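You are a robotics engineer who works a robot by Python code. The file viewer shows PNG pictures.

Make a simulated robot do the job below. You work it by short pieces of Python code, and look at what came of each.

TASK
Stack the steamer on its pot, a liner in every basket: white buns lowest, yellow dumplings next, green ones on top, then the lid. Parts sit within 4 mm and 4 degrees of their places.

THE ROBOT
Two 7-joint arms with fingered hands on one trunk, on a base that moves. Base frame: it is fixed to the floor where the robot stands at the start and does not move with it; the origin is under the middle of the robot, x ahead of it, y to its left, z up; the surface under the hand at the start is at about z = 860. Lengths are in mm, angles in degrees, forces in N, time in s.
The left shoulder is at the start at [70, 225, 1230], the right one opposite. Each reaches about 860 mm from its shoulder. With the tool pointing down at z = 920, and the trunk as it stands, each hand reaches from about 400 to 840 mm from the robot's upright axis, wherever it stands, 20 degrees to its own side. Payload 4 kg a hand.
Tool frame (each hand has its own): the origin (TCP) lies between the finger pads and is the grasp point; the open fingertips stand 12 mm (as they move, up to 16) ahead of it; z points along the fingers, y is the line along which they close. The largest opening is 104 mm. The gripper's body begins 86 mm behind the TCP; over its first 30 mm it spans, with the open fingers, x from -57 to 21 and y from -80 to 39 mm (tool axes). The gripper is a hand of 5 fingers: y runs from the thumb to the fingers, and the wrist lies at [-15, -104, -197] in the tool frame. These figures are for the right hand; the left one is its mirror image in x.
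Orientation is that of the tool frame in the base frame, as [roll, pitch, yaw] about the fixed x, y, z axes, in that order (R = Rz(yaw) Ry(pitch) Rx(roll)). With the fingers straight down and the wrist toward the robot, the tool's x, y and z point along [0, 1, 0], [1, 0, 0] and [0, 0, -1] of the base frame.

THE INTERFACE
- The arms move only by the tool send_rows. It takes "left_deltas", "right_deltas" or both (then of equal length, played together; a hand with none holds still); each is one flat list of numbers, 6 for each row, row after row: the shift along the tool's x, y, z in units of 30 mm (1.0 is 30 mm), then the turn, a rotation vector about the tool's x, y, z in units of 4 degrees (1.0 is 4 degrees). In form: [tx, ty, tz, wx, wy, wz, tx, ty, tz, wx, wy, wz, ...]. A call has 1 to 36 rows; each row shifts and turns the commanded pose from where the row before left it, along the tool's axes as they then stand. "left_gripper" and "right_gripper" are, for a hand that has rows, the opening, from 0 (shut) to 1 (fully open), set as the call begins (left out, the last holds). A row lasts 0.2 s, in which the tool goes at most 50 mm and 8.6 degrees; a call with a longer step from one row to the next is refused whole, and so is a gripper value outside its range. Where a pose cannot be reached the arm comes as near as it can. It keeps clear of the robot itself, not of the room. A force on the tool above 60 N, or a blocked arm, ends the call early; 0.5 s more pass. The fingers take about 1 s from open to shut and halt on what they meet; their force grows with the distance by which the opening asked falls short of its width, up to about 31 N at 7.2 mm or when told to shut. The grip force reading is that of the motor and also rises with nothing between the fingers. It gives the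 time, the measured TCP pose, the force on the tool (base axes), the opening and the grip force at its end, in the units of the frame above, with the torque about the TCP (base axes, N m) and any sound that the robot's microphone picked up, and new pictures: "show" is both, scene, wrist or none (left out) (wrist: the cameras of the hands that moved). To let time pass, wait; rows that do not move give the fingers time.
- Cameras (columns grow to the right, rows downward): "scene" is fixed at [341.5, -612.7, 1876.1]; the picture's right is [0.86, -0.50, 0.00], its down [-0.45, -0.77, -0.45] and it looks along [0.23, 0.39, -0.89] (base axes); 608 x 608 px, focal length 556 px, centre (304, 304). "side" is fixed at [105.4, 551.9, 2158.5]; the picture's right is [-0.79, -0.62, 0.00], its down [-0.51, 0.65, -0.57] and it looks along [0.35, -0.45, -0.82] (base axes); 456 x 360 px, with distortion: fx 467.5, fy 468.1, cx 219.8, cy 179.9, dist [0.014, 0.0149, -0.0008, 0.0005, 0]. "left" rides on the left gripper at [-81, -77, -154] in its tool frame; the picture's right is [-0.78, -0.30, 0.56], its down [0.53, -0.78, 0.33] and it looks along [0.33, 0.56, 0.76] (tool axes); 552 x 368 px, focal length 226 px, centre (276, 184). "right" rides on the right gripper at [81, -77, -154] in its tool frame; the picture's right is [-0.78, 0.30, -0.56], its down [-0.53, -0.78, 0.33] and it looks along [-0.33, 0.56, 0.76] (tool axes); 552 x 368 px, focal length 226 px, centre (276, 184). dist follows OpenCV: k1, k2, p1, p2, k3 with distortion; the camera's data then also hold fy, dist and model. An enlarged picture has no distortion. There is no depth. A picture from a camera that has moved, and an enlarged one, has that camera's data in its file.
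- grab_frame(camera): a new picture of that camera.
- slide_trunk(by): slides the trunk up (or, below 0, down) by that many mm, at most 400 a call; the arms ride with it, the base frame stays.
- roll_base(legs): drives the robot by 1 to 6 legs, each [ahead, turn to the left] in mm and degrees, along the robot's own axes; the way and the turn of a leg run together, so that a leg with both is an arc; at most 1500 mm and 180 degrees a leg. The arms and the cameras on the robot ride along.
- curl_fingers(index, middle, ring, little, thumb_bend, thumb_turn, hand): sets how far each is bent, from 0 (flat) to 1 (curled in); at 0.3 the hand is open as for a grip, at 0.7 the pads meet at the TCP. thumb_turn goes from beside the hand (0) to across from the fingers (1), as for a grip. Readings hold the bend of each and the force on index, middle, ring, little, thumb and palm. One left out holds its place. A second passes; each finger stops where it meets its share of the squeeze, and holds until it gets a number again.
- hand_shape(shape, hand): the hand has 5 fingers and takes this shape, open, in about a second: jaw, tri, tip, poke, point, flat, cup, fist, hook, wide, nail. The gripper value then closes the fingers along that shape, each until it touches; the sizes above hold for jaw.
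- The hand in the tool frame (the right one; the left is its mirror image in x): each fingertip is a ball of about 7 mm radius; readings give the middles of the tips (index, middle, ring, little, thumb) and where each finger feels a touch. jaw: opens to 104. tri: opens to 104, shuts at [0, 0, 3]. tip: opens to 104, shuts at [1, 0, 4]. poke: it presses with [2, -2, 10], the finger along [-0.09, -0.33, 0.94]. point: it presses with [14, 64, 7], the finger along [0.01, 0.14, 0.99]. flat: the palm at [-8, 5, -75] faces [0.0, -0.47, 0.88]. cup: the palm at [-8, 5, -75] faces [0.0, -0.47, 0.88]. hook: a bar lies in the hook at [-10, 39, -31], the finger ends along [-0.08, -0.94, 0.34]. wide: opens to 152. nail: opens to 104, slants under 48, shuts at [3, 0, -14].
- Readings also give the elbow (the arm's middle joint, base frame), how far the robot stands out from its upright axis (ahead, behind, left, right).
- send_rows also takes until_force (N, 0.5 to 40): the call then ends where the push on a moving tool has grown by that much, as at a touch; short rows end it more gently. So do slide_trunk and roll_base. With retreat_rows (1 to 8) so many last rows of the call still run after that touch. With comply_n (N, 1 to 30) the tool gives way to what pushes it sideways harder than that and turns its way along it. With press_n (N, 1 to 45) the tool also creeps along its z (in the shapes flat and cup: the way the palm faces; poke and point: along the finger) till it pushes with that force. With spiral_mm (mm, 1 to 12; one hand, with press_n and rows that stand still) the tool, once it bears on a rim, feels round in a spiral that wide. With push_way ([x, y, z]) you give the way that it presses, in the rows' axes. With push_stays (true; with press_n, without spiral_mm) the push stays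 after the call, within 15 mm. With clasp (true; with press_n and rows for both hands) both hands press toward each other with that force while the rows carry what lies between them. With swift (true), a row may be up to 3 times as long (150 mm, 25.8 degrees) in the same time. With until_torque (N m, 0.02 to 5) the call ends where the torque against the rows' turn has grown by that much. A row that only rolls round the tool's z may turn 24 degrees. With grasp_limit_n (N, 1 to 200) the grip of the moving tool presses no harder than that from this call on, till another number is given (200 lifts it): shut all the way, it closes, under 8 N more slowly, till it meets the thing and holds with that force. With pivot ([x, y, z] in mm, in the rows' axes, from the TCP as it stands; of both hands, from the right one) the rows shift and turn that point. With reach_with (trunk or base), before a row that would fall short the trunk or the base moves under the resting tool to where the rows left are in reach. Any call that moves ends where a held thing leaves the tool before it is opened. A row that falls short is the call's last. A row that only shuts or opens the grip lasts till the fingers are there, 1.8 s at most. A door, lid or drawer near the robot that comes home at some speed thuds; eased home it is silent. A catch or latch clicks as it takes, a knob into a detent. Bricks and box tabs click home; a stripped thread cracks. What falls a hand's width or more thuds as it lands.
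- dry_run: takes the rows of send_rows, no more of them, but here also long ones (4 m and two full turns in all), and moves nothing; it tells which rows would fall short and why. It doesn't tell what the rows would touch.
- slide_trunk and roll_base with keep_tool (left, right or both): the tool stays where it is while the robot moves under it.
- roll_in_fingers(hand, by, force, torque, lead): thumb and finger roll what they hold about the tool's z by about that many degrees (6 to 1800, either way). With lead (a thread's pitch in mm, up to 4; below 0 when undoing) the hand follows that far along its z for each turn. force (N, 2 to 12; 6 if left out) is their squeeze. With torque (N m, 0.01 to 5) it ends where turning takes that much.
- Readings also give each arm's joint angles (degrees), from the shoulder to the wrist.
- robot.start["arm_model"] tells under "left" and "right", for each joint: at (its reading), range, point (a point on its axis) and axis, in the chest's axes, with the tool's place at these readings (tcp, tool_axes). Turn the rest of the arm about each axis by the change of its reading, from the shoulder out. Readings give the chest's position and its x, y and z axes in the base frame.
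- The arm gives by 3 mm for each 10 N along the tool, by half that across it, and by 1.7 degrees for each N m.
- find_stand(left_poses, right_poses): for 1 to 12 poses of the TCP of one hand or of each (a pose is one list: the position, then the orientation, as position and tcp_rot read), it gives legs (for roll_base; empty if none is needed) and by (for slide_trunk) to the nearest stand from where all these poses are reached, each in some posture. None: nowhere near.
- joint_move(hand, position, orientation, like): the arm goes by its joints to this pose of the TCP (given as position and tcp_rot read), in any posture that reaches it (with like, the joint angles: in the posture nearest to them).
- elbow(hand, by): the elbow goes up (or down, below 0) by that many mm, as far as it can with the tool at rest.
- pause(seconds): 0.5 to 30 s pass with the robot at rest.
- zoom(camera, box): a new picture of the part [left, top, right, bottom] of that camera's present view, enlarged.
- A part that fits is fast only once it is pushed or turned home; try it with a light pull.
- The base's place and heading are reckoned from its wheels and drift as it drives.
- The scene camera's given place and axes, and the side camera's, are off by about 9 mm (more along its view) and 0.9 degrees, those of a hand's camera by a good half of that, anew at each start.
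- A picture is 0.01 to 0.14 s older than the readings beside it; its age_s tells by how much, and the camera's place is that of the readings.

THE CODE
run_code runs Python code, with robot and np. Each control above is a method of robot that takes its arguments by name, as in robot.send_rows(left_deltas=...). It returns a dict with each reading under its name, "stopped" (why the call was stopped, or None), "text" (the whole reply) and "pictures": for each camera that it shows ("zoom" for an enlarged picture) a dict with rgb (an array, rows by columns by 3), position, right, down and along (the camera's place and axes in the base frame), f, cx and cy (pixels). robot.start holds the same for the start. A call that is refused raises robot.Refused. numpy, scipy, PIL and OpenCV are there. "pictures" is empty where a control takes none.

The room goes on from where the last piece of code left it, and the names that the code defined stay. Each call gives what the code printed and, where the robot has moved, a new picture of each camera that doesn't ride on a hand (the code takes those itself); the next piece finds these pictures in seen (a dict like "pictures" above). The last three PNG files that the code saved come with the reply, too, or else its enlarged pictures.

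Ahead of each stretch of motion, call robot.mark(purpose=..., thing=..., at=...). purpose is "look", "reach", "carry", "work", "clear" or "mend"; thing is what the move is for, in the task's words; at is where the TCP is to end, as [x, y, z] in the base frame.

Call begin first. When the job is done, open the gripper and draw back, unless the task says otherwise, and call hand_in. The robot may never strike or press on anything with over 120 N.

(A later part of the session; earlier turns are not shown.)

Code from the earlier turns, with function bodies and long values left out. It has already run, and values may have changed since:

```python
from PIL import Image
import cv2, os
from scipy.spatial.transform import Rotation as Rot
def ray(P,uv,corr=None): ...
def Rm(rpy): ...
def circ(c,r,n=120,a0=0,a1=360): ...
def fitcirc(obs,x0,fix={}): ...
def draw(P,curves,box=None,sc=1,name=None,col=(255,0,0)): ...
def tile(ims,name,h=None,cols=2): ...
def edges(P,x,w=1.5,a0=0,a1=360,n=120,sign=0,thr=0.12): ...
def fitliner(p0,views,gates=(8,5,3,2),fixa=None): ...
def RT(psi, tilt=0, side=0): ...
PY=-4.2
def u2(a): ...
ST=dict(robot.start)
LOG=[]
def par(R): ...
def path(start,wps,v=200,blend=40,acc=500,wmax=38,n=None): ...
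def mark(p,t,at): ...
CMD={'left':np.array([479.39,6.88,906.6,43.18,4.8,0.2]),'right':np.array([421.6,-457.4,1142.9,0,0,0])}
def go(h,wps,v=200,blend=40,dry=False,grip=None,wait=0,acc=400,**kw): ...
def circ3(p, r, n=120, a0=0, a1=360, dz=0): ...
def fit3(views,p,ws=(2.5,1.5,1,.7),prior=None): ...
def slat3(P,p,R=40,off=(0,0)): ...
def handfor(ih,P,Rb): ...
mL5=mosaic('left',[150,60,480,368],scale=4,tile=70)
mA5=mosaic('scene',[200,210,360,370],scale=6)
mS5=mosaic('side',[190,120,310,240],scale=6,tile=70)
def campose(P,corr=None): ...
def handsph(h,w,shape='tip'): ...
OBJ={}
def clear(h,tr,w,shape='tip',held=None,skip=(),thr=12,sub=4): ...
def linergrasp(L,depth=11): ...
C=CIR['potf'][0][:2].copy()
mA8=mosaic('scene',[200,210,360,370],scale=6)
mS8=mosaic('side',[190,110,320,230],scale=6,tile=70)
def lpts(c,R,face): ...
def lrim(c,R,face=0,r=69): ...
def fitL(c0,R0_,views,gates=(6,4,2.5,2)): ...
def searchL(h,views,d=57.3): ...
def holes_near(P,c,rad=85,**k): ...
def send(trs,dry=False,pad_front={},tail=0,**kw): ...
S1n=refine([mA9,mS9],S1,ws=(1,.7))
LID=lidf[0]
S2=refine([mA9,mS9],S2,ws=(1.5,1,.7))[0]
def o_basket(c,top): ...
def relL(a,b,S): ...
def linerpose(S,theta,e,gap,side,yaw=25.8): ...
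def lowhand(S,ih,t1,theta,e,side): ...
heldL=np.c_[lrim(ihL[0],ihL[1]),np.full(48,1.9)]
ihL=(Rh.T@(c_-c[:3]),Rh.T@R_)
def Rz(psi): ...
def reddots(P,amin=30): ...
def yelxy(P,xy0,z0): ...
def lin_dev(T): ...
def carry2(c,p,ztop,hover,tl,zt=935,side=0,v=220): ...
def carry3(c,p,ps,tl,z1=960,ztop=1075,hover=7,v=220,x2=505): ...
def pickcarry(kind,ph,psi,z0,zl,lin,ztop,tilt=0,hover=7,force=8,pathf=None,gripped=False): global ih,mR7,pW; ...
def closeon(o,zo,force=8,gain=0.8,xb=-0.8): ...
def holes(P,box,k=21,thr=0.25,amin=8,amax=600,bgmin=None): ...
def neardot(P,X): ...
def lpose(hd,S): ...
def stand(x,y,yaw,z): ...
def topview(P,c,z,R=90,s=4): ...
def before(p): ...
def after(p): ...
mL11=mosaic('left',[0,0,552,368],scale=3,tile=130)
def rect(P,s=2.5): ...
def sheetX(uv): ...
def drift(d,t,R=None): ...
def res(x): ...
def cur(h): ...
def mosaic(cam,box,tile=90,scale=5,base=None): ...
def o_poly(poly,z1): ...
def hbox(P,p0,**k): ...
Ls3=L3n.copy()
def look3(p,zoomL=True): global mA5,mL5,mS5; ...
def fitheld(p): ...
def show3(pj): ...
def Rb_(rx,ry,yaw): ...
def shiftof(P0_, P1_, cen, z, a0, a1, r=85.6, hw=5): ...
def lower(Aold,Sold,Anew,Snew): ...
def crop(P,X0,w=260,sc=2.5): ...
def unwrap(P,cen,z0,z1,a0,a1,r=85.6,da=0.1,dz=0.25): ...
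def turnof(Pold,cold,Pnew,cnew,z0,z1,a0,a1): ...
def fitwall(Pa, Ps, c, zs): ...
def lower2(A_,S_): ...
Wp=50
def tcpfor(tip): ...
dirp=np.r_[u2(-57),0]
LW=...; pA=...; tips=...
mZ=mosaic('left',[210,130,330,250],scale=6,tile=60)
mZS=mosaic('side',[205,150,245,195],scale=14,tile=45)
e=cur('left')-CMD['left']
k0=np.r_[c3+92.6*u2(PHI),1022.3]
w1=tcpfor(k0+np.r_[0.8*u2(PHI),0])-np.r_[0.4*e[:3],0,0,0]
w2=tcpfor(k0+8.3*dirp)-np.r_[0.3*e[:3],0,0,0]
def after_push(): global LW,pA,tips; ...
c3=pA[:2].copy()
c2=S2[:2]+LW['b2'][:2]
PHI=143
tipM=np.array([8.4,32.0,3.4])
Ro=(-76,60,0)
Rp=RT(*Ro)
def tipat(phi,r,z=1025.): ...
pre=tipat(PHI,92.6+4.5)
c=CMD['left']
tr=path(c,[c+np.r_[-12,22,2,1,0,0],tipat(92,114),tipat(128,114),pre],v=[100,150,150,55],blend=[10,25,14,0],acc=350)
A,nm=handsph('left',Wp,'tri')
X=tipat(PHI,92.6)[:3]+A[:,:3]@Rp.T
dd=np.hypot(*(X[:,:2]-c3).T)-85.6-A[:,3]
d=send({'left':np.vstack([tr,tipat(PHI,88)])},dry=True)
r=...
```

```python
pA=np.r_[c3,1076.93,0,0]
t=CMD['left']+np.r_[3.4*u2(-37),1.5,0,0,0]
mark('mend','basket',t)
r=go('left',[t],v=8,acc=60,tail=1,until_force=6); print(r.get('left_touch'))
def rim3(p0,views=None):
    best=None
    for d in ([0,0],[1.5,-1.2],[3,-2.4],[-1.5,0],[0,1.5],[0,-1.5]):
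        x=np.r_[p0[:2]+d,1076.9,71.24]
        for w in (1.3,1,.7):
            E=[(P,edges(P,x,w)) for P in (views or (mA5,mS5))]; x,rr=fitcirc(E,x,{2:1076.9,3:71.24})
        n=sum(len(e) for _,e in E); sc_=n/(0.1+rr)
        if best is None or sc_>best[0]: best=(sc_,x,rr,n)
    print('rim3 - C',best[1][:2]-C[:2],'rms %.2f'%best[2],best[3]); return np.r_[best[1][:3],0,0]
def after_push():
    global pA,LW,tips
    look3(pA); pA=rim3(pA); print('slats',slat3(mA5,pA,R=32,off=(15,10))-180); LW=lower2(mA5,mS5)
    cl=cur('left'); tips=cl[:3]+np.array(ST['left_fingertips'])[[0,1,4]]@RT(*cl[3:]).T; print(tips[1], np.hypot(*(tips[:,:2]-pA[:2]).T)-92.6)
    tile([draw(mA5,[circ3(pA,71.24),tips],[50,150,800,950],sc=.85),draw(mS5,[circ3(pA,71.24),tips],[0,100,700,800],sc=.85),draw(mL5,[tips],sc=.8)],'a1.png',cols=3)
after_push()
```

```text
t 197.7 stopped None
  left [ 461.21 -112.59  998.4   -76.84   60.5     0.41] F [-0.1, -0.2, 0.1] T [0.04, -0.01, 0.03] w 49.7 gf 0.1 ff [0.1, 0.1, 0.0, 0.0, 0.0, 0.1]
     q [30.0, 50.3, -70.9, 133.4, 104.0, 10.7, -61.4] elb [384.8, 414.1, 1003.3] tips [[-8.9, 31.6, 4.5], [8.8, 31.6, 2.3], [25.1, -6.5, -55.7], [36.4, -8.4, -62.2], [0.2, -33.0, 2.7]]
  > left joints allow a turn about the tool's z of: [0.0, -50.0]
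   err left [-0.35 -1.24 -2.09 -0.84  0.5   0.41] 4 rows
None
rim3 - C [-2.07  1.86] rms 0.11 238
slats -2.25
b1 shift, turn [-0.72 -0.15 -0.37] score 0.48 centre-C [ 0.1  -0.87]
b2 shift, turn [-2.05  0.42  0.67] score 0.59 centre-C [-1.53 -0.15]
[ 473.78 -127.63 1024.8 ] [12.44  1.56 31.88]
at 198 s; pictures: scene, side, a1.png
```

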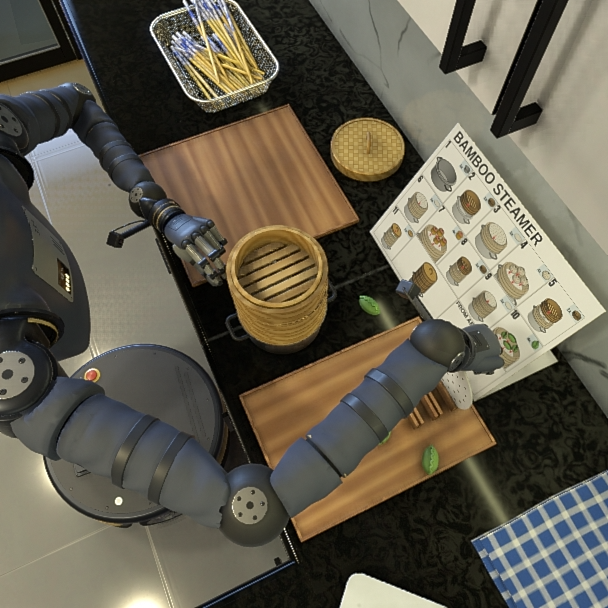

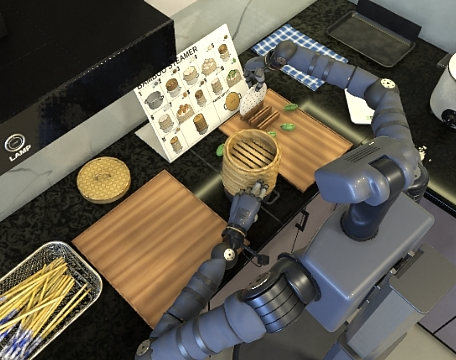

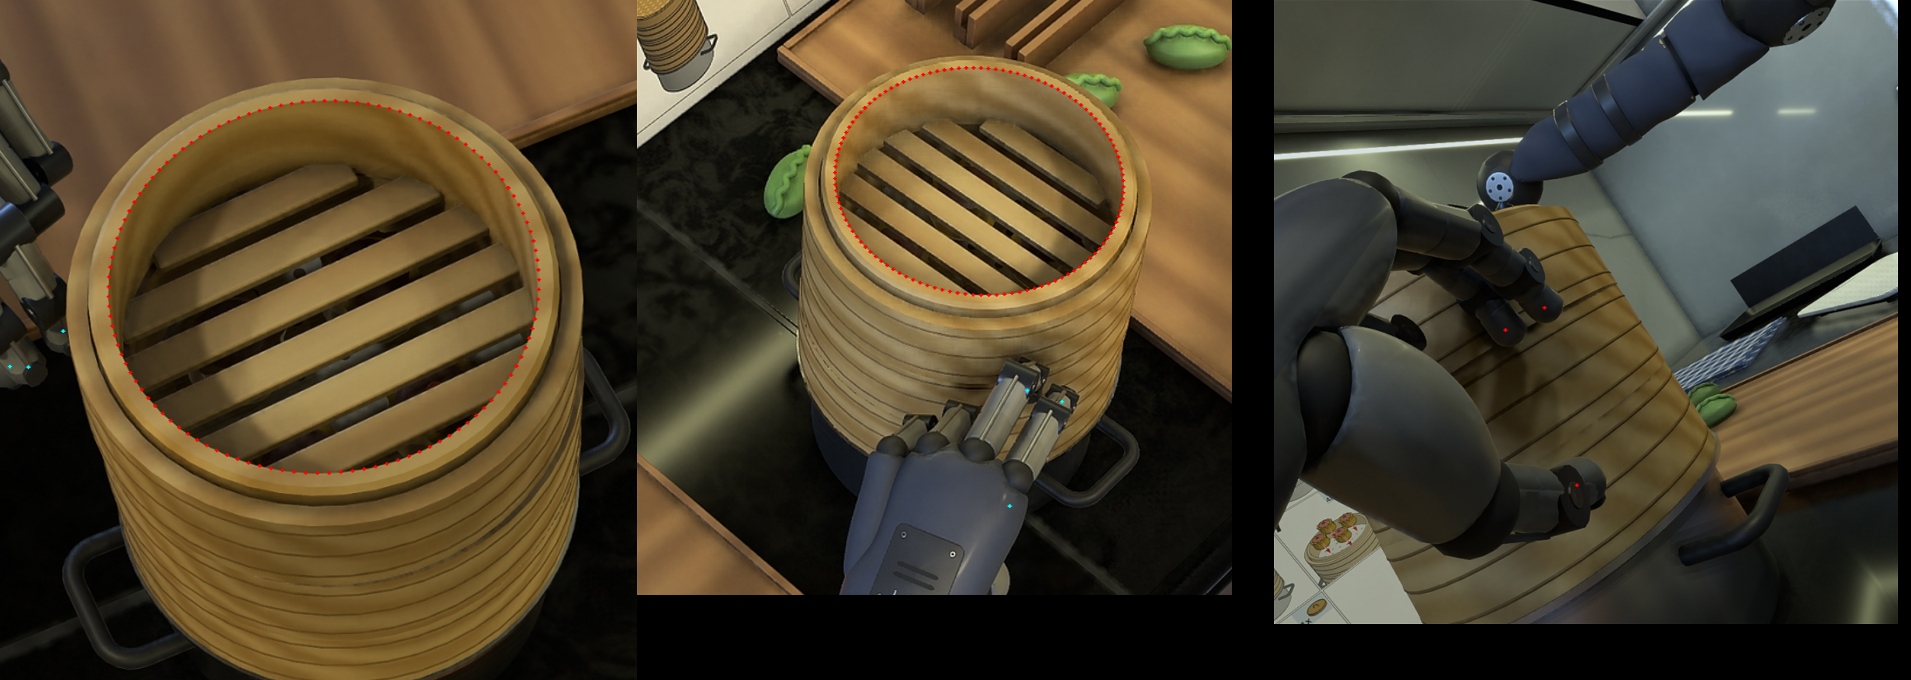

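```python
mZ=mosaic('scene',[190,250,250,310],scale=12,tile=60); mZL=mosaic('left',[220,150,320,250],scale=7,tile=60)
def ballo(P,X,r):
    t,_=campose(P); d=(X-t)/np.linalg.norm(X-t); a=np.cross(d,[0,0,1]); a/=np.linalg.norm(a); b=np.cross(d,a); th=np.linspace(0,6.283,24)[:,None]; return X+r*(np.cos(th)*a+np.sin(th)*b)
tile([draw(P,[np.vstack([ballo(P,x,7.5) for x in tips]),circ3(pA,85.6,dz=-54,n=300)]) for P in (mZ,mZL)],'a1.png')
```

```text
at 198 s; pictures: a1.png
```

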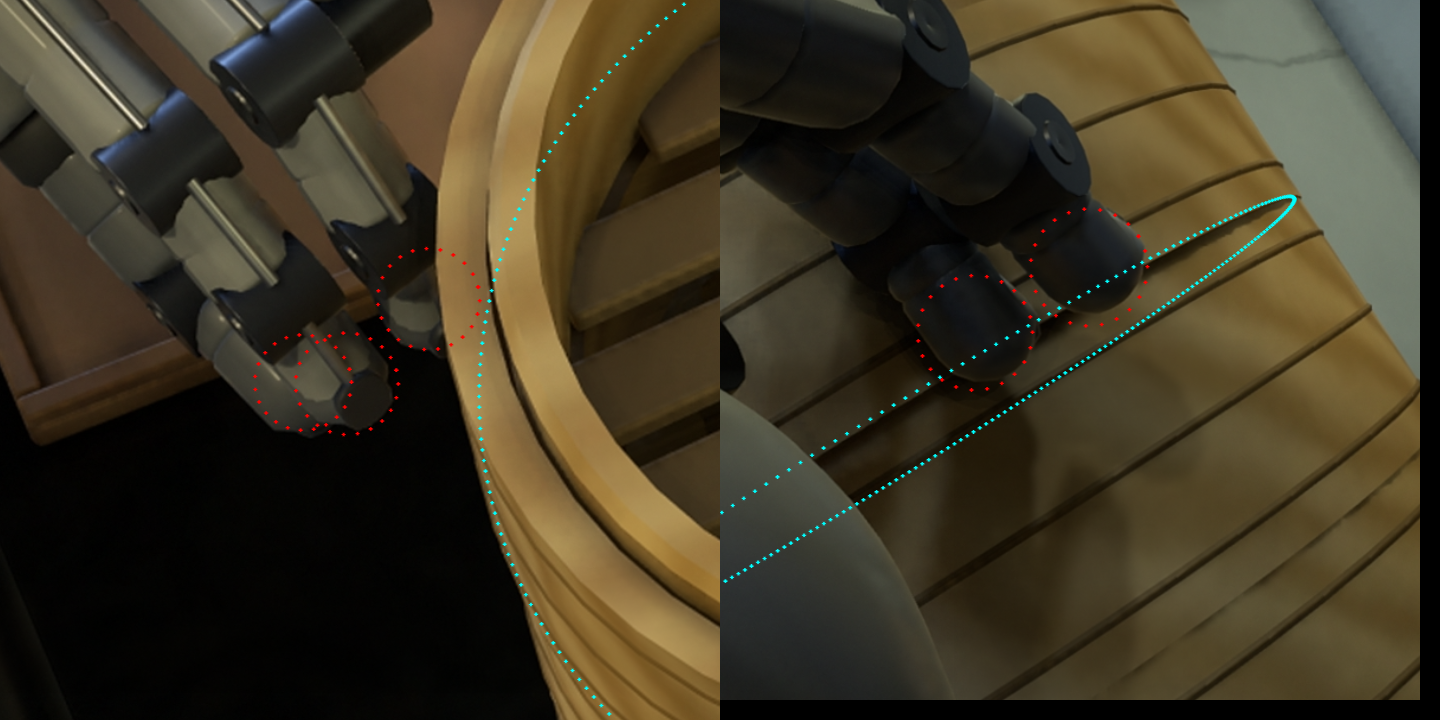

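```python
t=CMD['left']+np.r_[4.0*u2(-37),0,0,0,0]
mark('mend','basket',t)
r=go('left',[t],v=8,acc=60,tail=1,until_force=6); print(r.get('left_touch'))
after_push()
```

```text
t 199.0 stopped None
  left [ 464.31 -116.59  999.2   -76.92   60.6     0.61] F [-1.5, 0.3, 0.5] T [-0.04, -0.02, -0.04] w 49.2 gf 0.0 ff [0.0, 1.5, 0.1, 0.0, 0.1, 0.1]
     q [31.1, 49.7, -71.5, 132.8, 105.4, 10.9, -62.3] elb [390.6, 411.5, 1006.2] tips [[-8.9, 31.6, 4.5], [7.7, 31.4, 4.3], [25.1, -6.5, -55.7], [36.4, -8.4, -62.2], [0.2, -33.0, 2.7]]
  > left joints allow a turn about the tool's z of: [0.0, -60.0]
   err left [-0.45 -2.84 -1.29 -0.92  0.6   0.61] 5 rows
[None, [11.5, 30.9, 12.3], None, None, None]
rim3 - C [ 1.6  -0.18] rms 0.14 237
slats -2.25
b1 shift, turn [ 0.07 -0.47  0.09] score 0.50 centre-C [ 0.89 -1.19]
b2 shift, turn [ 0.08 -0.69  0.47] score 0.56 centre-C [ 0.61 -1.25]
[ 476.17 -133.44 1024.49] [12.05  0.41 30.92]
at 199 s; pictures: scene, side, a1.png
```

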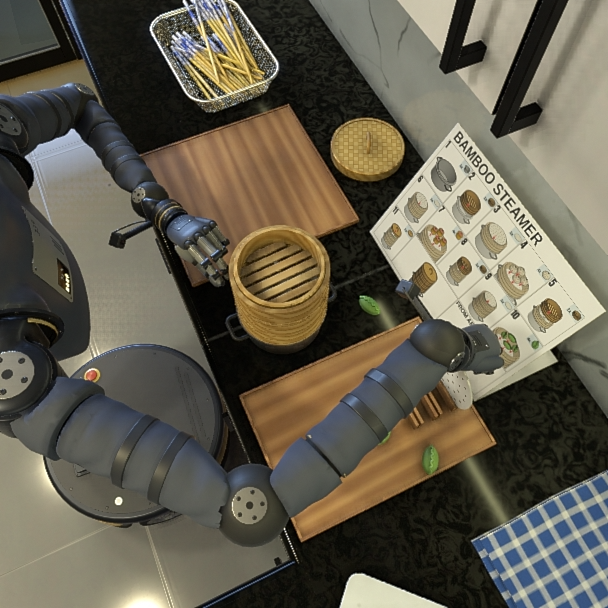

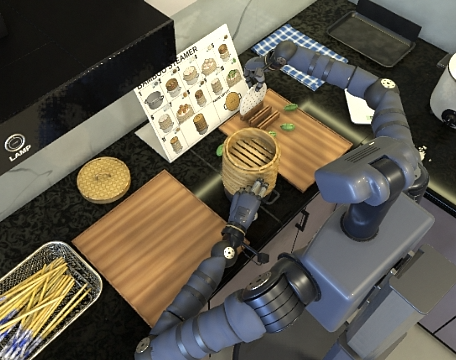

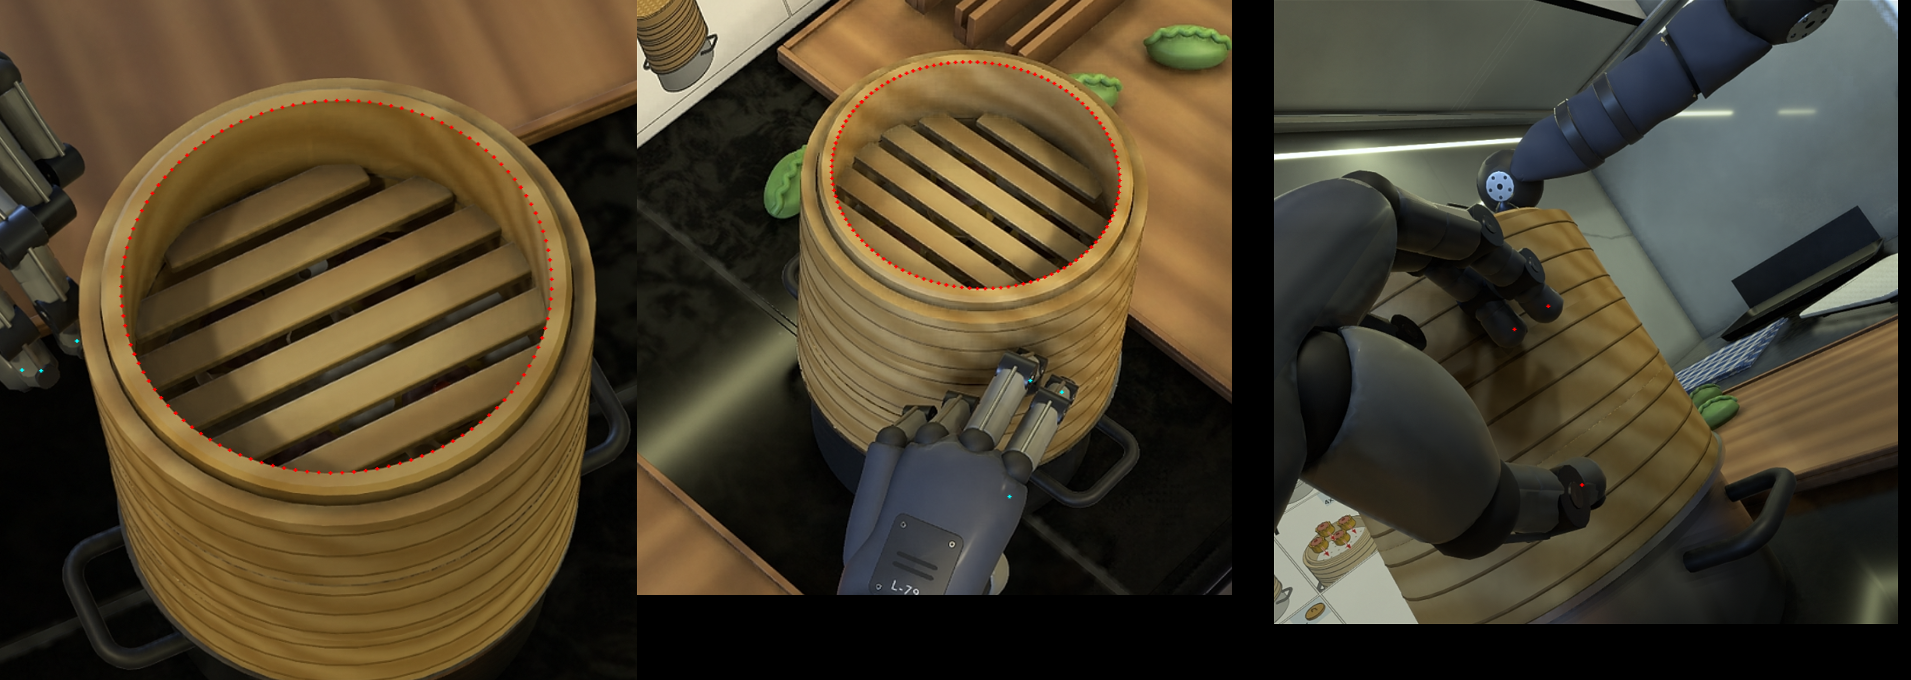

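```python
S3=np.r_[pA[:3],71.24]; OBJ['S3']=o_basket(S3[:2],S3[2]); OBJ['S2']=o_basket(S2[:2]+LW['b2'][:2],1030.8); OBJ['S1']=o_basket(S1n[0][:2]+LW['b1'][:2],984.7)
for k in ['p135','p315','p225','p45','y135','y315','y225','y45']: OBJ.pop(k,None)
print(ihL[0],np.degrees(Rot.from_matrix(ihL[1]).as_rotvec())); print(heldL.shape if hasattr(heldL,'shape') else heldL)
for l in LOG:
    if 14<l.get('right_gripper_force',0)<17: print(l['time'],np.r_[l['right_position'],par(Rm(l['right_tcp_rot']))],l['right_fingertips'][0],l['right_fingertips'][4])
mD=mosaic('scene',[325,110,410,190],scale=8,tile=70); mDS=mosaic('side',[70,150,140,212],scale=10,tile=50)
tile([draw(mD,[circ(LID,86.2,90)]),draw(mDS,[circ(LID,86.2,90)]),draw(mL11,[circ(LID,86.2,90)],[830,790,1190,1104],sc=2)],'a1.png',cols=2)
```

```text
[  0.94 -12.8   58.03] [13.35  0.66 -9.14]
(48, 4)
23.8 [ 663.4 -453.4  997.1   -5.9   -1.4   -0.2] [1.0, 5.7, 2.7] [0.3, -5.6, 1.8]
27.3 [ 513.3  -202.9  1078.7    25.28   58.2     0.38] [1.0, 5.7, 2.7] [0.3, -5.6, 1.8]
28.4 [ 514.2  -202.5  1042.6    25.38   58.      0.38] [1.0, 5.7, 2.7] [0.3, -5.6, 1.8]
31.7 [ 510.1  -206.6  1011.6    13.28   57.53    9.72] [2.2, 4.7, 3.4] [1.5, -7.5, 1.3]
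105.8 [ 701.3 -458.4  999.7   -6.    -0.2    0.2] [3.5, 4.5, 4.1] [1.1, -7.3, 3.5]
109.2 [ 513.7  -204.9  1129.8    17.09   58.31    7.06] [3.5, 4.5, 4.1] [-0.7, -6.8, 1.5]
111.0 [ 516.6  -203.   1087.6     2.34   57.13   16.37] [3.5, 4.5, 4.1] [2.3, -7.3, 2.0]
113.7 [ 511.5  -206.5  1056.8     5.7    58.13   15.67] [3.0, 4.2, 3.3] [2.3, -7.3, 2.0]
115.3 [ 512.4  -210.4  1058.3     9.6    58.45   15.62] [3.0, 4.2, 3.3] [2.3, -7.3, 2.0]
at 199 s; pictures: a1.png
```

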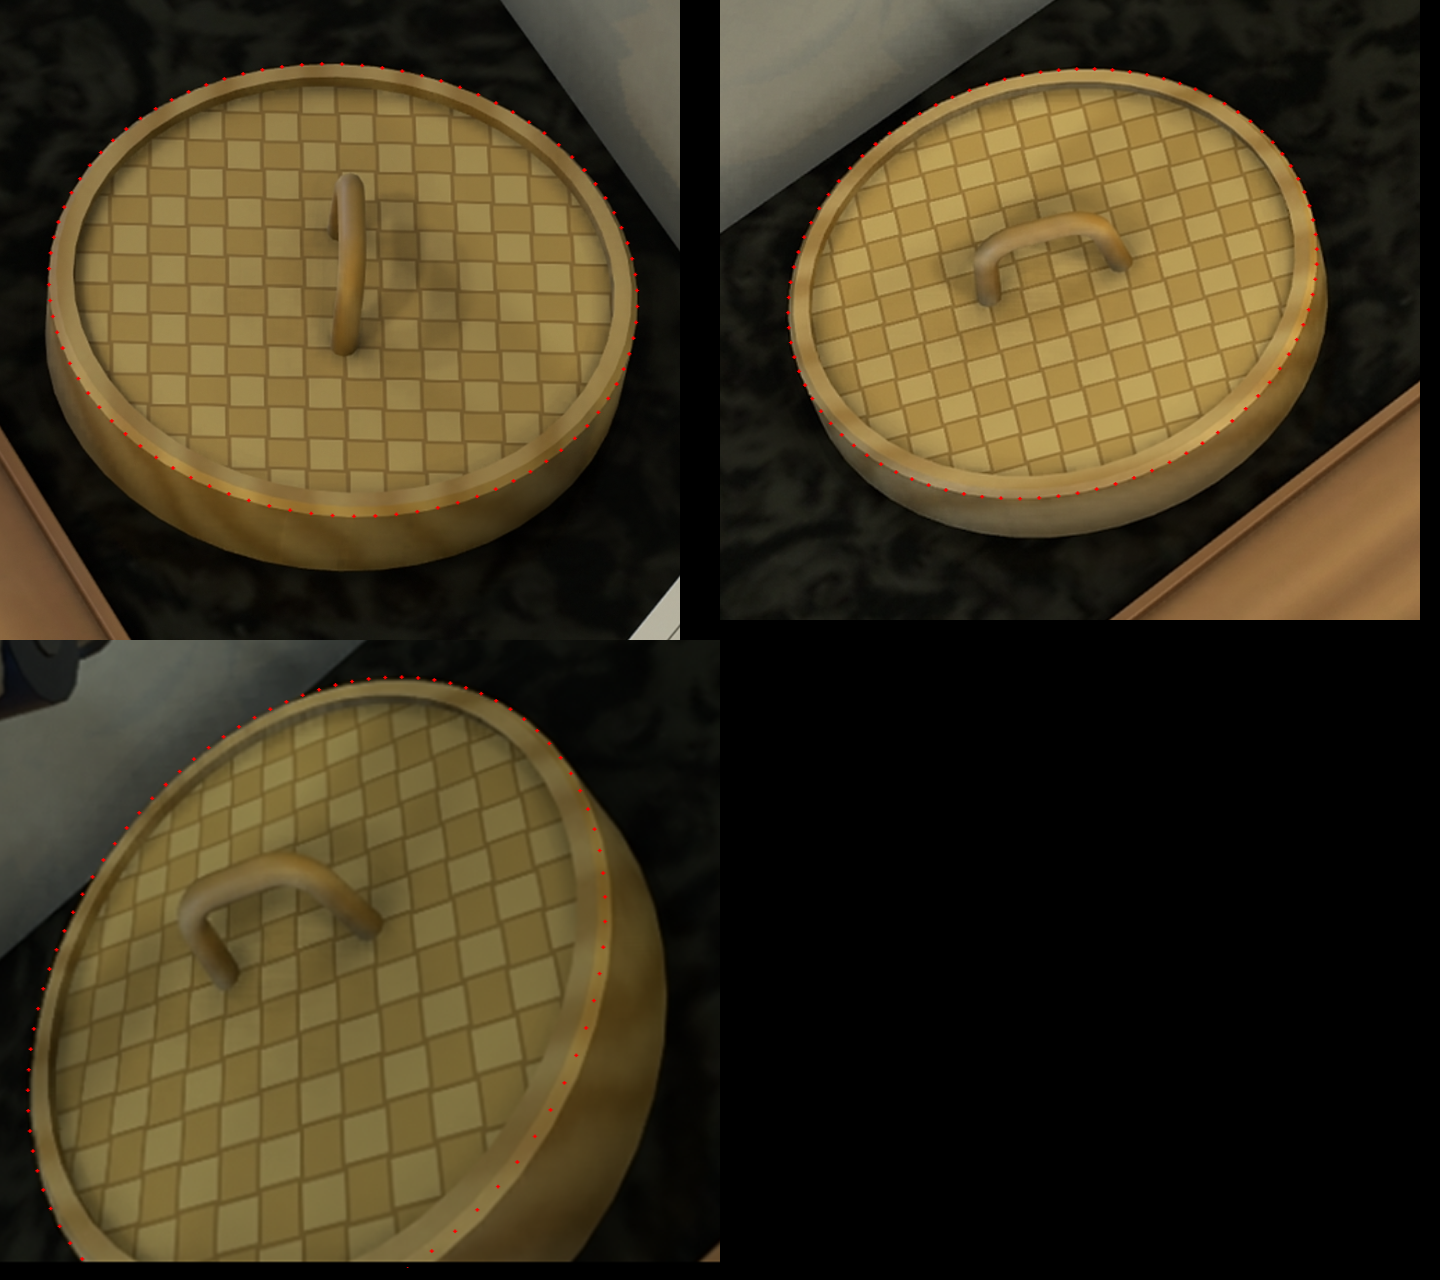

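```python
def weave(P,c,z,R=60,n=None):
    im=topview(P,c,z,R=R,s=4).astype(np.float32).sum(2); g=(np.arange(-R*4,R*4)+.5)/4; U,V_=np.meshgrid(g,g); X,Y=-V_,-U; m=(np.hypot(X,Y)<R)&(np.hypot(X,Y)>30); im=im-cv2.GaussianBlur(im,(0,0),4); X,Y,im=X[m],Y[m],np.clip(im[m],-60,60); best=[]
    for a in np.arange(0,90,.2):
        sc_=0
        for aa in (a,a+90):
            s=X*np.cos(np.radians(aa))+Y*np.sin(np.radians(aa)); idx=((s+R)*3).astype(int); sc_+=np.sum(np.bincount(idx,im)**2)
        best.append((sc_,a))
    return max(best)[1]
print(weave(mD,LID,881),weave(mDS,LID,881))
HD=57.6; nrm=np.r_[u2(HD+90),0]
t_,d_=ray(mDS,np.array([[268,298],[267,265],[275,247],[300,234],[325,227],[350,224],[372,226],[388,240],[402,263]],float)); X=t_+d_*(((LID[:3]-t_)@nrm)/(d_@nrm))[:,None]
print(np.c_[(X[:,:2]-LID[:2])@u2(HD),X[:,2]])
HND=X.copy()
tile([draw(mD,[HND]),draw(mL11,[HND],[830,790,1190,1104],sc=2)],'a1.png')
```

```text
57.800000000000004 57.6
[[ 22.24 882.98]
 [ 18.96 900.51]
 [ 14.64 908.79]
 [  5.8  912.13]
 [ -2.43 912.38]
 [-10.27 910.55]
 [-16.74 906.52]
 [-20.25 896.99]
 [-22.3  882.82]]
at 199 s; pictures: a1.png
```

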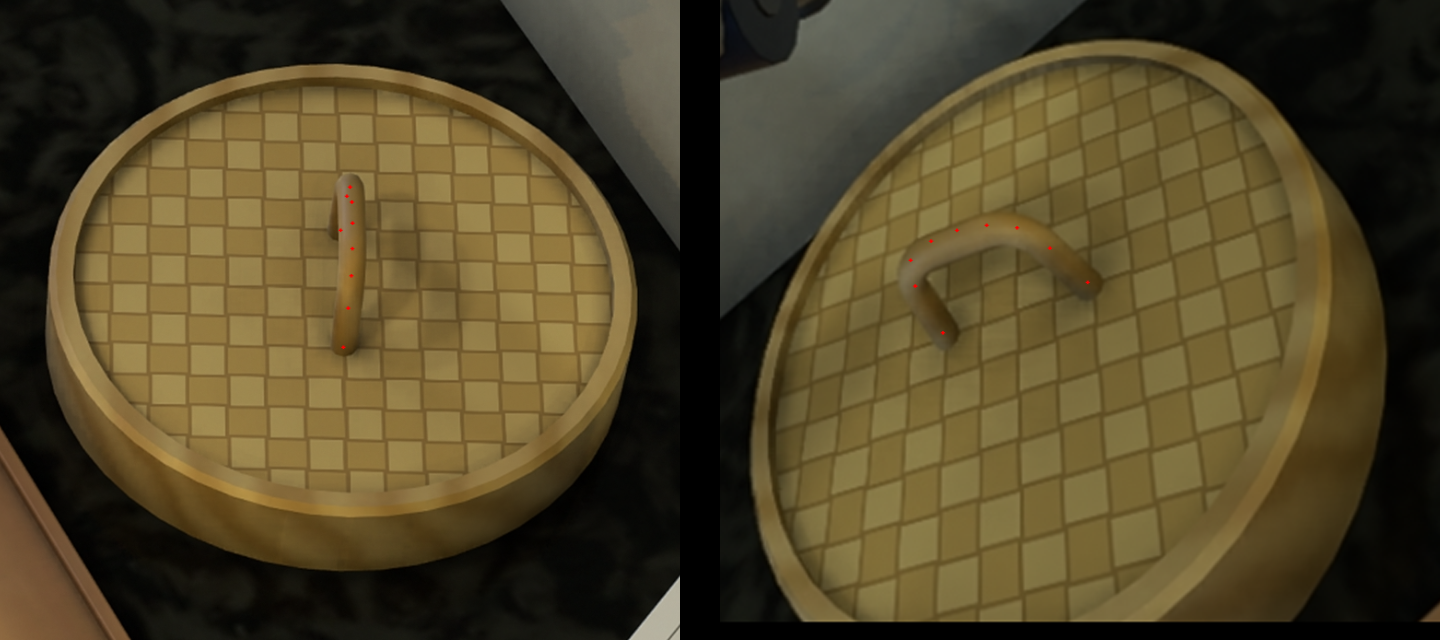

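```python
HD=57.7; gLid=np.r_[LID[:2],914.5,HD-90,12,0]; wLid=gLid+np.r_[-22*u2(HD-90),75,0,0,0]
c=CMD['left']
trL=path(c,[c+np.r_[-6,26,6,0,-2,0],np.r_[560,-15,1015,-68,48,0],wLid],v=[90,220,230],blend=[14,60,0],acc=380)
clear('left',trL[2:],Wp,shape='tri',thr=25,skip=['table'])
pLid=np.r_[C[:2],1122,PY-90,12,0]
seq=np.vstack([trL,gLid,gLid+[0,0,60,0,0,0],np.r_[750,-30,1160,-60,12,0],pLid+[0,0,40,0,0,0],pLid]); dl=send({'left':seq},dry=True)
gL3=linergrasp(Ls3,10.5); print(gL3,CMD['right'],cur('right'))
tR=CMD['right'].copy(); tR[:3]+=(gL3[:3]-cur('right')[:3])*np.array([1.1,1,.7]); tR[4]=-0.3
trR=path(CMD['right'],[tR],v=15,blend=0,acc=100); print(len(trR),len(trL))
if 'every row' in dl['text']:
    mark('reach','liner',tR)
    r=send({'left':trL,'right':trR},right_gripper=0.,left_gripper=32/104,grasp_limit_n=15); print(r.get('right_touch'))
    mA13=mosaic('scene',[410,320,500,420],scale=6); mS13=mosaic('side',[225,50,290,130],scale=9,tile=55)
    L3g=fitliner(Ls3,[(mS13,hbox(mS13,Ls3)),(mA13,hbox(mA13,Ls3))],gates=(10,6,3,2),fixa=18.12); print(L3g)
    look3(pA); pA=rim3(pA); LW=lower2(mA5,mS5); Image.fromarray(mS13['rgb']).save('a1.png')
```

```text
clear left : S2~middle 20.1@0.2/13; S3~middle 18.3@0.2/13
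20 rows: every row is in reach
[ 738.89 -463.05  999.89   -5.74    0.03    0.  ] [ 742.58 -461.9   999.53   -5.74   -1.41    0.  ] [ 741.99 -462.81  998.     -5.78   -1.1     0.1 ]
4 16
t 202.5 stopped None
  left [924.43 101.02 988.9  -32.74  12.4   -0.2 ] F [-0.7, 0.1, 0.6] T [0.03, 0.0, -0.02] w 31.9 gf 0.1 ff [0.0, 0.0, 0.0, 0.0, 0.0, 0.0]
     q [102.4, 31.9, -127.2, 55.5, 130.7, -23.4, -16.8] elb [535.1, 305.9, 1248.0] tips [[-9.6, 22.5, 4.2], [9.4, 23.4, 4.4], [24.0, -7.2, -54.6], [36.1, -9.3, -61.3], [0.2, -24.1, 2.9]]
  right [ 740.69 -463.81 1000.1    -5.79    0.      0.1 ] F [0.2, -0.5, 0.2] T [0.03, -0.03, 0.0] w 0.3 gf 15.0 ff [14.1, 0.0, 0.1, 0.1, 13.9, 0.1]
     q [83.6, 49.7, -79.1, 73.9, 71.2, -59.7, 22.4] elb [328.3, -518.8, 1176.9] tips [[1.1, 4.9, 3.9], [-8.8, -2.6, -58.4], [-26.2, -4.0, -65.6], [-37.1, -5.3, -71.1], [0.3, -6.5, 1.9]]
  > left joints allow a turn about the tool's z of: [30.0, -10.0]
  > right joints allow a turn about the tool's z of: [110.0, -60.0]
   err left [ 3.06 -3.63 -0.6  -0.44  0.4  -0.2 ] 15 rows
   err right [ 1.52 -1.67 -0.76 -0.05  0.3   0.1 ] 15 rows
[[0.9, 1.1, 3.7], None, None, None, [0.0, -2.7, 0.9]]
(array([ 737.9 , -463.12,  938.45,   -5.  ,    0.5 ,  121.56,   18.12]), [31, 14], np.float64(0.22512884632616617))
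rim3 - C [ 1.56 -0.18] rms 0.11 239
b1 shift, turn [ 0.04 -0.48 -0.25] score 0.85 centre-C [ 0.86 -1.2 ]
b2 shift, turn [ 0.02 -0.66  0.64] score 0.98 centre-C [ 0.55 -1.22]
at 202 s; pictures: scene, side, a1.png
```

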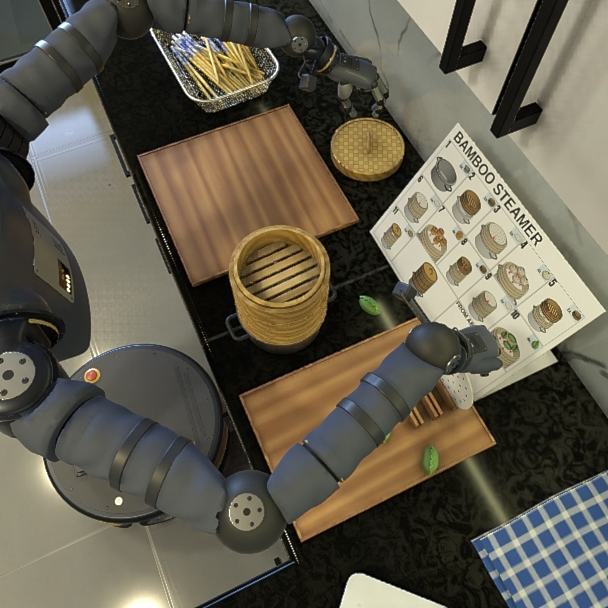

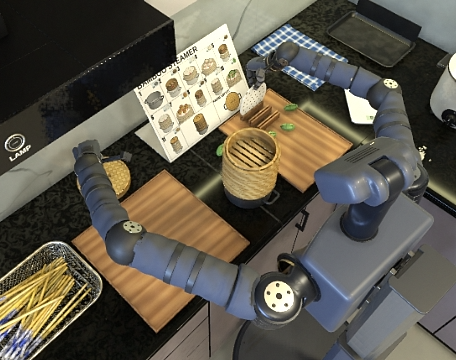

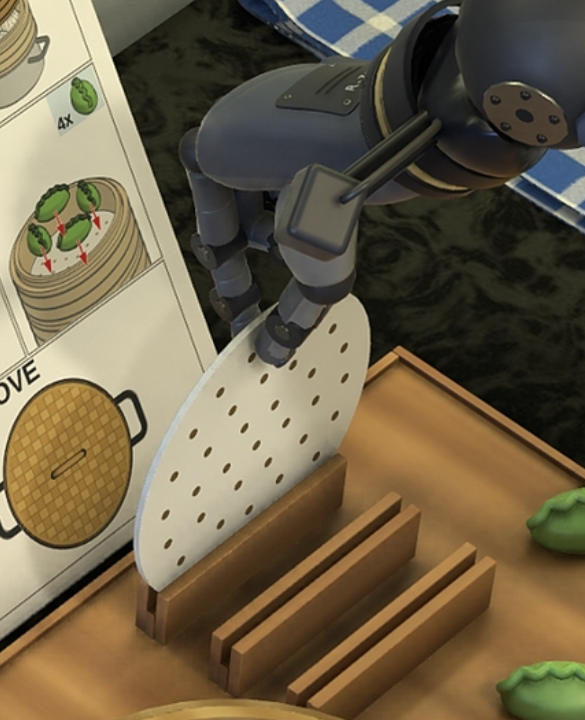

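```python
OBJ.pop('L2',None); th=np.linspace(0,2*np.pi,48)
Rr=Rot.from_rotvec(np.radians([13,0.6,-6.5])).as_matrix(); ihP=(np.array([0,0,2.5])+Rr@[0.5,0,57.5],Rr)
HDG=85.8
hovL=handfor(ihP,*linerpose(S3,45,4,40.5+14,0,yaw=HDG)); print(hovL)
c=CMD['right']
tr=path(c,[c+[0,0,48,0,0,0],np.r_[690,-395,1165,28,20,2],np.r_[600,-290,1205,66,50,6],hovL],v=[100,220,220,150],blend=[12,60,50,0],acc=380)
for ih_ in (ihP,(np.array([0,0,61.7]),np.eye(3))):
    clear('right',tr[3:],4,held=np.c_[lrim(*ih_),np.full(48,2)],thr=25,skip=['table'])
t1=handfor(ihP,*linerpose(S3,44,7.5,1,0,yaw=HDG)); t2=lowhand(S3,ihP,t1,30.5,6.7,0) if False else t1
d=send({'right':np.vstack([tr,t1,t1+[0,-8,-25,0,0,0],t1+[0,-45,-22,0,0,0]])},dry=True); print(np.round(tr[::2]))
```

```text
[ 550.45 -224.77 1183.02   73.86   57.52    8.78]
clear right : rack1~held 23.3@0.0/15; S3~held 13.6@10.5/15
clear right : rack2~held 18.4@0.0/15
21 rows: every row is in reach
[[ 739. -462. 1001.   -6.   -0.    0.]
 [ 739. -462. 1026.   -6.   -0.    0.]
 [ 731. -451. 1068.   -0.    3.    0.]
 [ 711. -424. 1115.   14.   11.    1.]
 [ 690. -395. 1157.   27.   20.    2.]
 [ 662. -363. 1177.   40.   29.    3.]
 [ 634. -329. 1190.   52.   39.    5.]
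 [ 604. -294. 1200.   64.   48.    6.]
 [ 567. -247. 1190.   71.   55.    8.]
 [ 550. -225. 1183.   74.   58.    9.]]
at 202 s; pictures: scene, side
```

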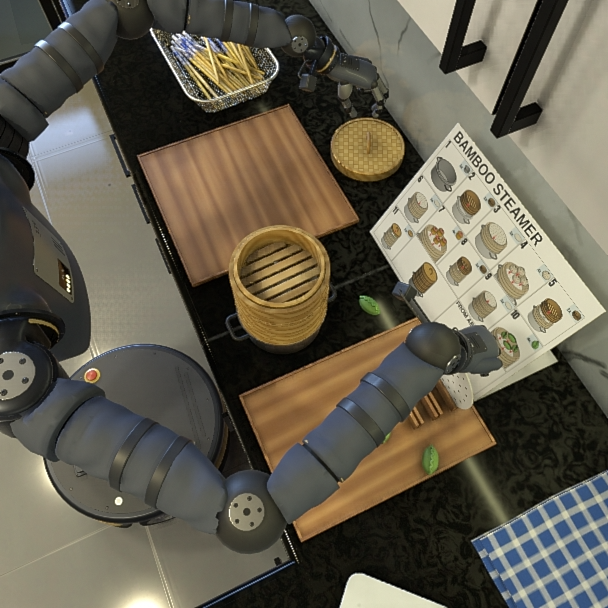

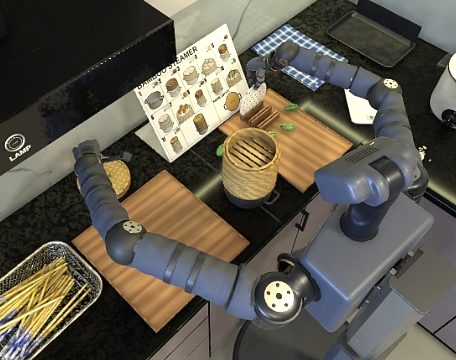

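```python
mark('carry','liner',t1)
r=send({'right':tr},tail=1); print(r.get('right_touch'))
def lookL3(c0=None,R0_=None,search=False,useA=True):
    global mA8,mS8,mR8
    mA8=mosaic('scene',[200,150,360,330],scale=6); mS8=mosaic('side',[200,80,310,200],scale=7,tile=70)
    if c0 is None: c=cur('right');Rh=RT(*c[3:]); c0=c[:3]+Rh@ihP[0];R0_=Rh@ihP[1]
    V=[(mA8,holes_near(mA8,c0,k=17,amin=8,amax=200)),(mS8,holes_near(mS8,c0,k=17,amin=8,amax=260))]
    print([len(v[1]) for v in V])
    if search:
        c0,R0_=searchL('right',V[1:],61); c0,R0_=fitL(c0,R0_,V[1:],gates=(8,6,4,3))
    a,b=fitL(c0,R0_,[v for v in (V if useA else V[1:]) if len(v[1])],gates=(10,8,6,4,3,2))
    tile([draw(mA8,[lpts(a,b,1),lrim(a,b,1)],[100,150,900,1000],sc=.9),draw(mS8,[lpts(a,b,1),lrim(a,b,1)],[100,50,700,750],sc=1.1)],'a2.png')
    return a,b
c_,R_=lookL3(search=True); relL(c_,R_,S3)
c=cur('right');Rh=RT(*c[3:]); ihL=(Rh.T@(c_-c[:3]),Rh.T@R_); print(ihL[0],np.degrees(Rot.from_matrix(ihL[1]).as_rotvec()))
```

```text
t 206.7 stopped None
  right [ 550.64 -224.92 1181.1    73.97   57.53    8.22] F [-0.2, -0.4, -0.5] T [-0.02, 0.03, -0.01] w 0.3 gf 14.8 ff [14.4, 0.1, 0.0, 0.0, 14.7, 0.1]
     q [43.5, 49.6, -23.9, 101.9, 144.3, -63.8, -54.7] elb [264.4, -516.4, 1053.7] tips [[2.7, 5.9, 4.0], [-8.8, -2.6, -58.4], [-26.2, -4.0, -65.6], [-37.1, -5.3, -71.1], [0.0, -6.1, 2.4]]
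  > right joints allow a turn about the tool's z of: [240.0, -130.0]
   err right [ 0.19 -0.15 -1.92  0.1   0.01 -0.56] 19 rows
[[1.7, 2.0, 4.0], None, None, None, [1.3, -0.9, 3.1]]
[48, 65]
(np.float64(116.510059485982), np.float64(5.0), 3, np.float64(-8.0))
fitL [36] rms 0.12
fitL [31, 36] rms 0.16
liner [ 555.45 -179.3  1140.44] dip dir 88.8 theta 44.6 side -1.8 e 6.8 lat -2.5 low edge over floor 54.3 max r 72.4
[ -0.66 -10.05  60.46] [12.54  1.63 -8.56]
at 207 s; pictures: scene, side, a2.png
```

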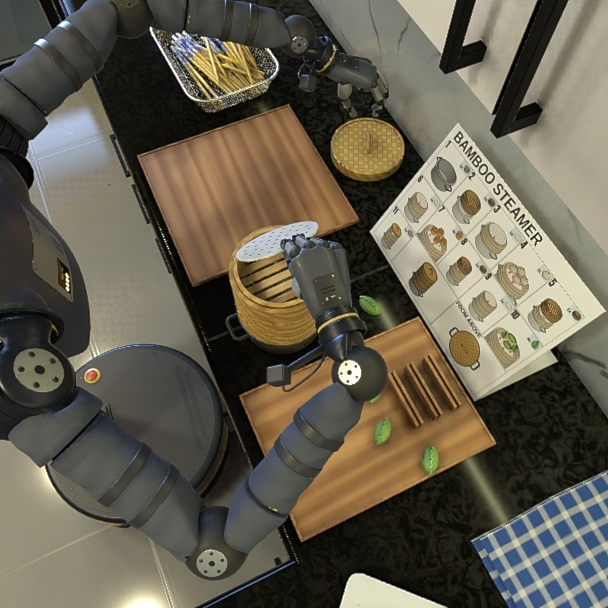

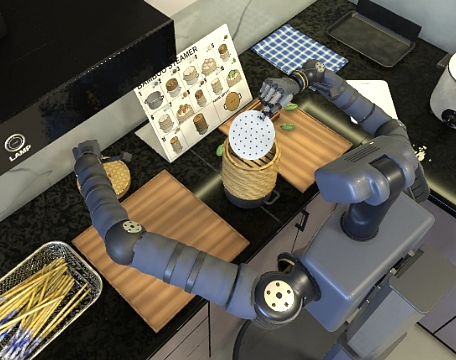

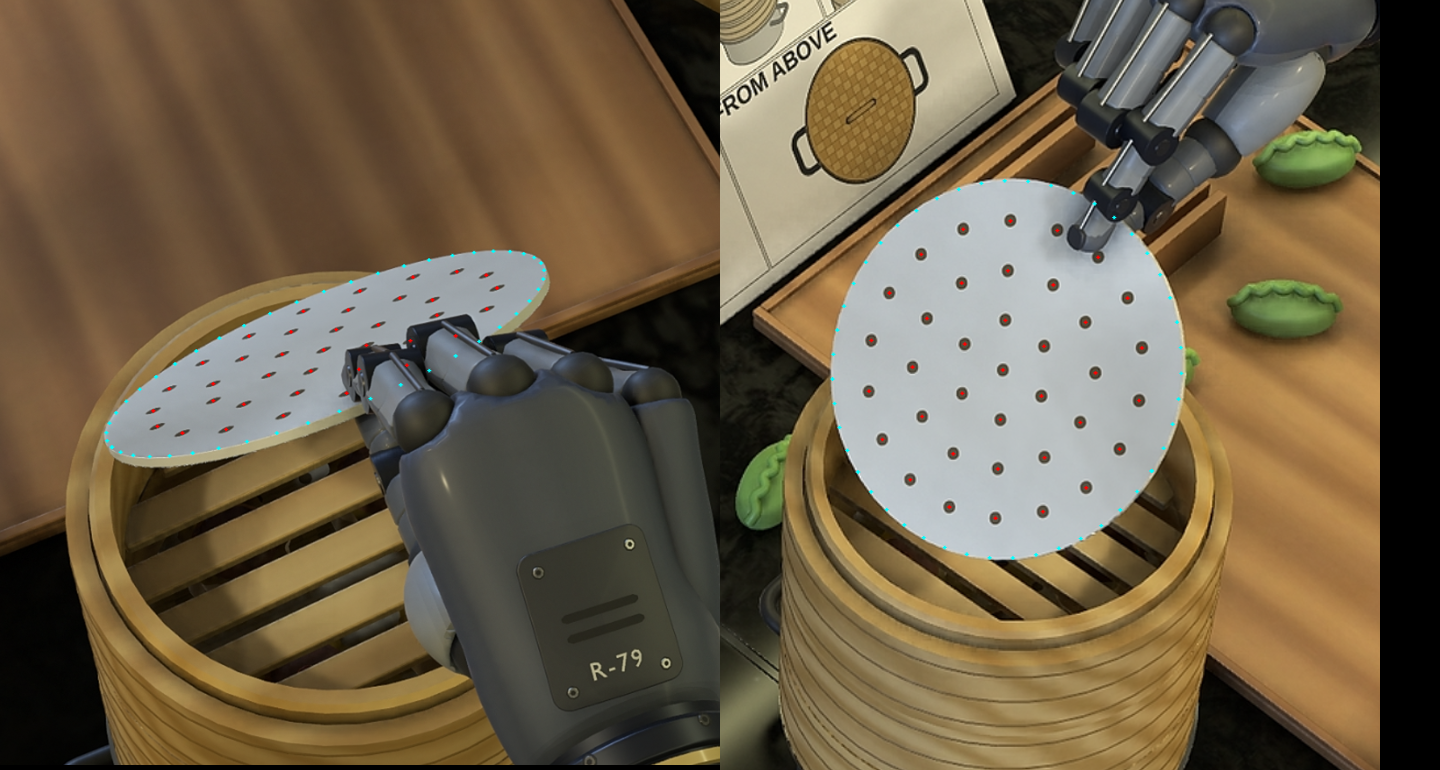

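```python
e=cur('right')-CMD['right']; YL=88.0
ta=handfor(ihL,*linerpose(S3,44.5,4.5,32,0,yaw=YL)); t1=handfor(ihL,*linerpose(S3,44,6.5,2.5,0,yaw=YL))-np.r_[0.5*e[:3],0,0,0]; print(ta,t1)
tr=path(CMD['right'],[ta,t1+[0,0,10,0,0,0],t1],v=[70,70,28],blend=[8,3,0],acc=250)
clear('right',tr,4,thr=15)
mark('carry','liner',t1)
r=send({'right':tr},tail=1)
ihP=ihL; c_,R_=lookL3(); relL(c_,R_,S3)
c=cur('right');Rh=RT(*c[3:]); ihL=(Rh.T@(c_-c[:3]),Rh.T@R_); print(ihL[0],np.degrees(Rot.from_matrix(ihL[1]).as_rotvec()))
```

```text
[ 549.52 -227.33 1158.76   72.49   57.3    10.57] [ 549.48 -225.61 1129.39   72.28   57.78   10.82]
clear right : ok
t 208.1 stopped None
  right [ 550.54 -225.72 1127.6    72.58   57.79   10.17] F [1.1, -0.3, -0.1] T [-0.05, 0.01, 0.01] w 0.3 gf 14.4 ff [14.6, 0.0, 0.1, 0.0, 14.9, 0.0]
     q [35.9, 48.0, -22.9, 100.6, 143.5, -65.7, -61.0] elb [251.9, -504.2, 1025.3] tips [[2.7, 5.9, 4.0], [-8.8, -2.6, -58.4], [-26.2, -4.0, -65.6], [-37.1, -5.3, -71.1], [0.2, -6.4, 3.7]]
  > right joints allow a turn about the tool's z of: [60.0, -130.0]
   err right [ 1.06 -0.12 -1.79  0.31  0.01 -0.65] 7 rows
[69, 74]
fitL [32, 34] rms 0.19
liner [ 554.   -178.83 1085.55] dip dir 87.1 theta 43.3 side 0.4 e 7.3 lat -0.8 low edge over floor 0.4 max r 70.9
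[ -0.23 -11.18  62.08] [11.82  1.84 -7.84]
at 208 s; pictures: scene, side, a2.png
```

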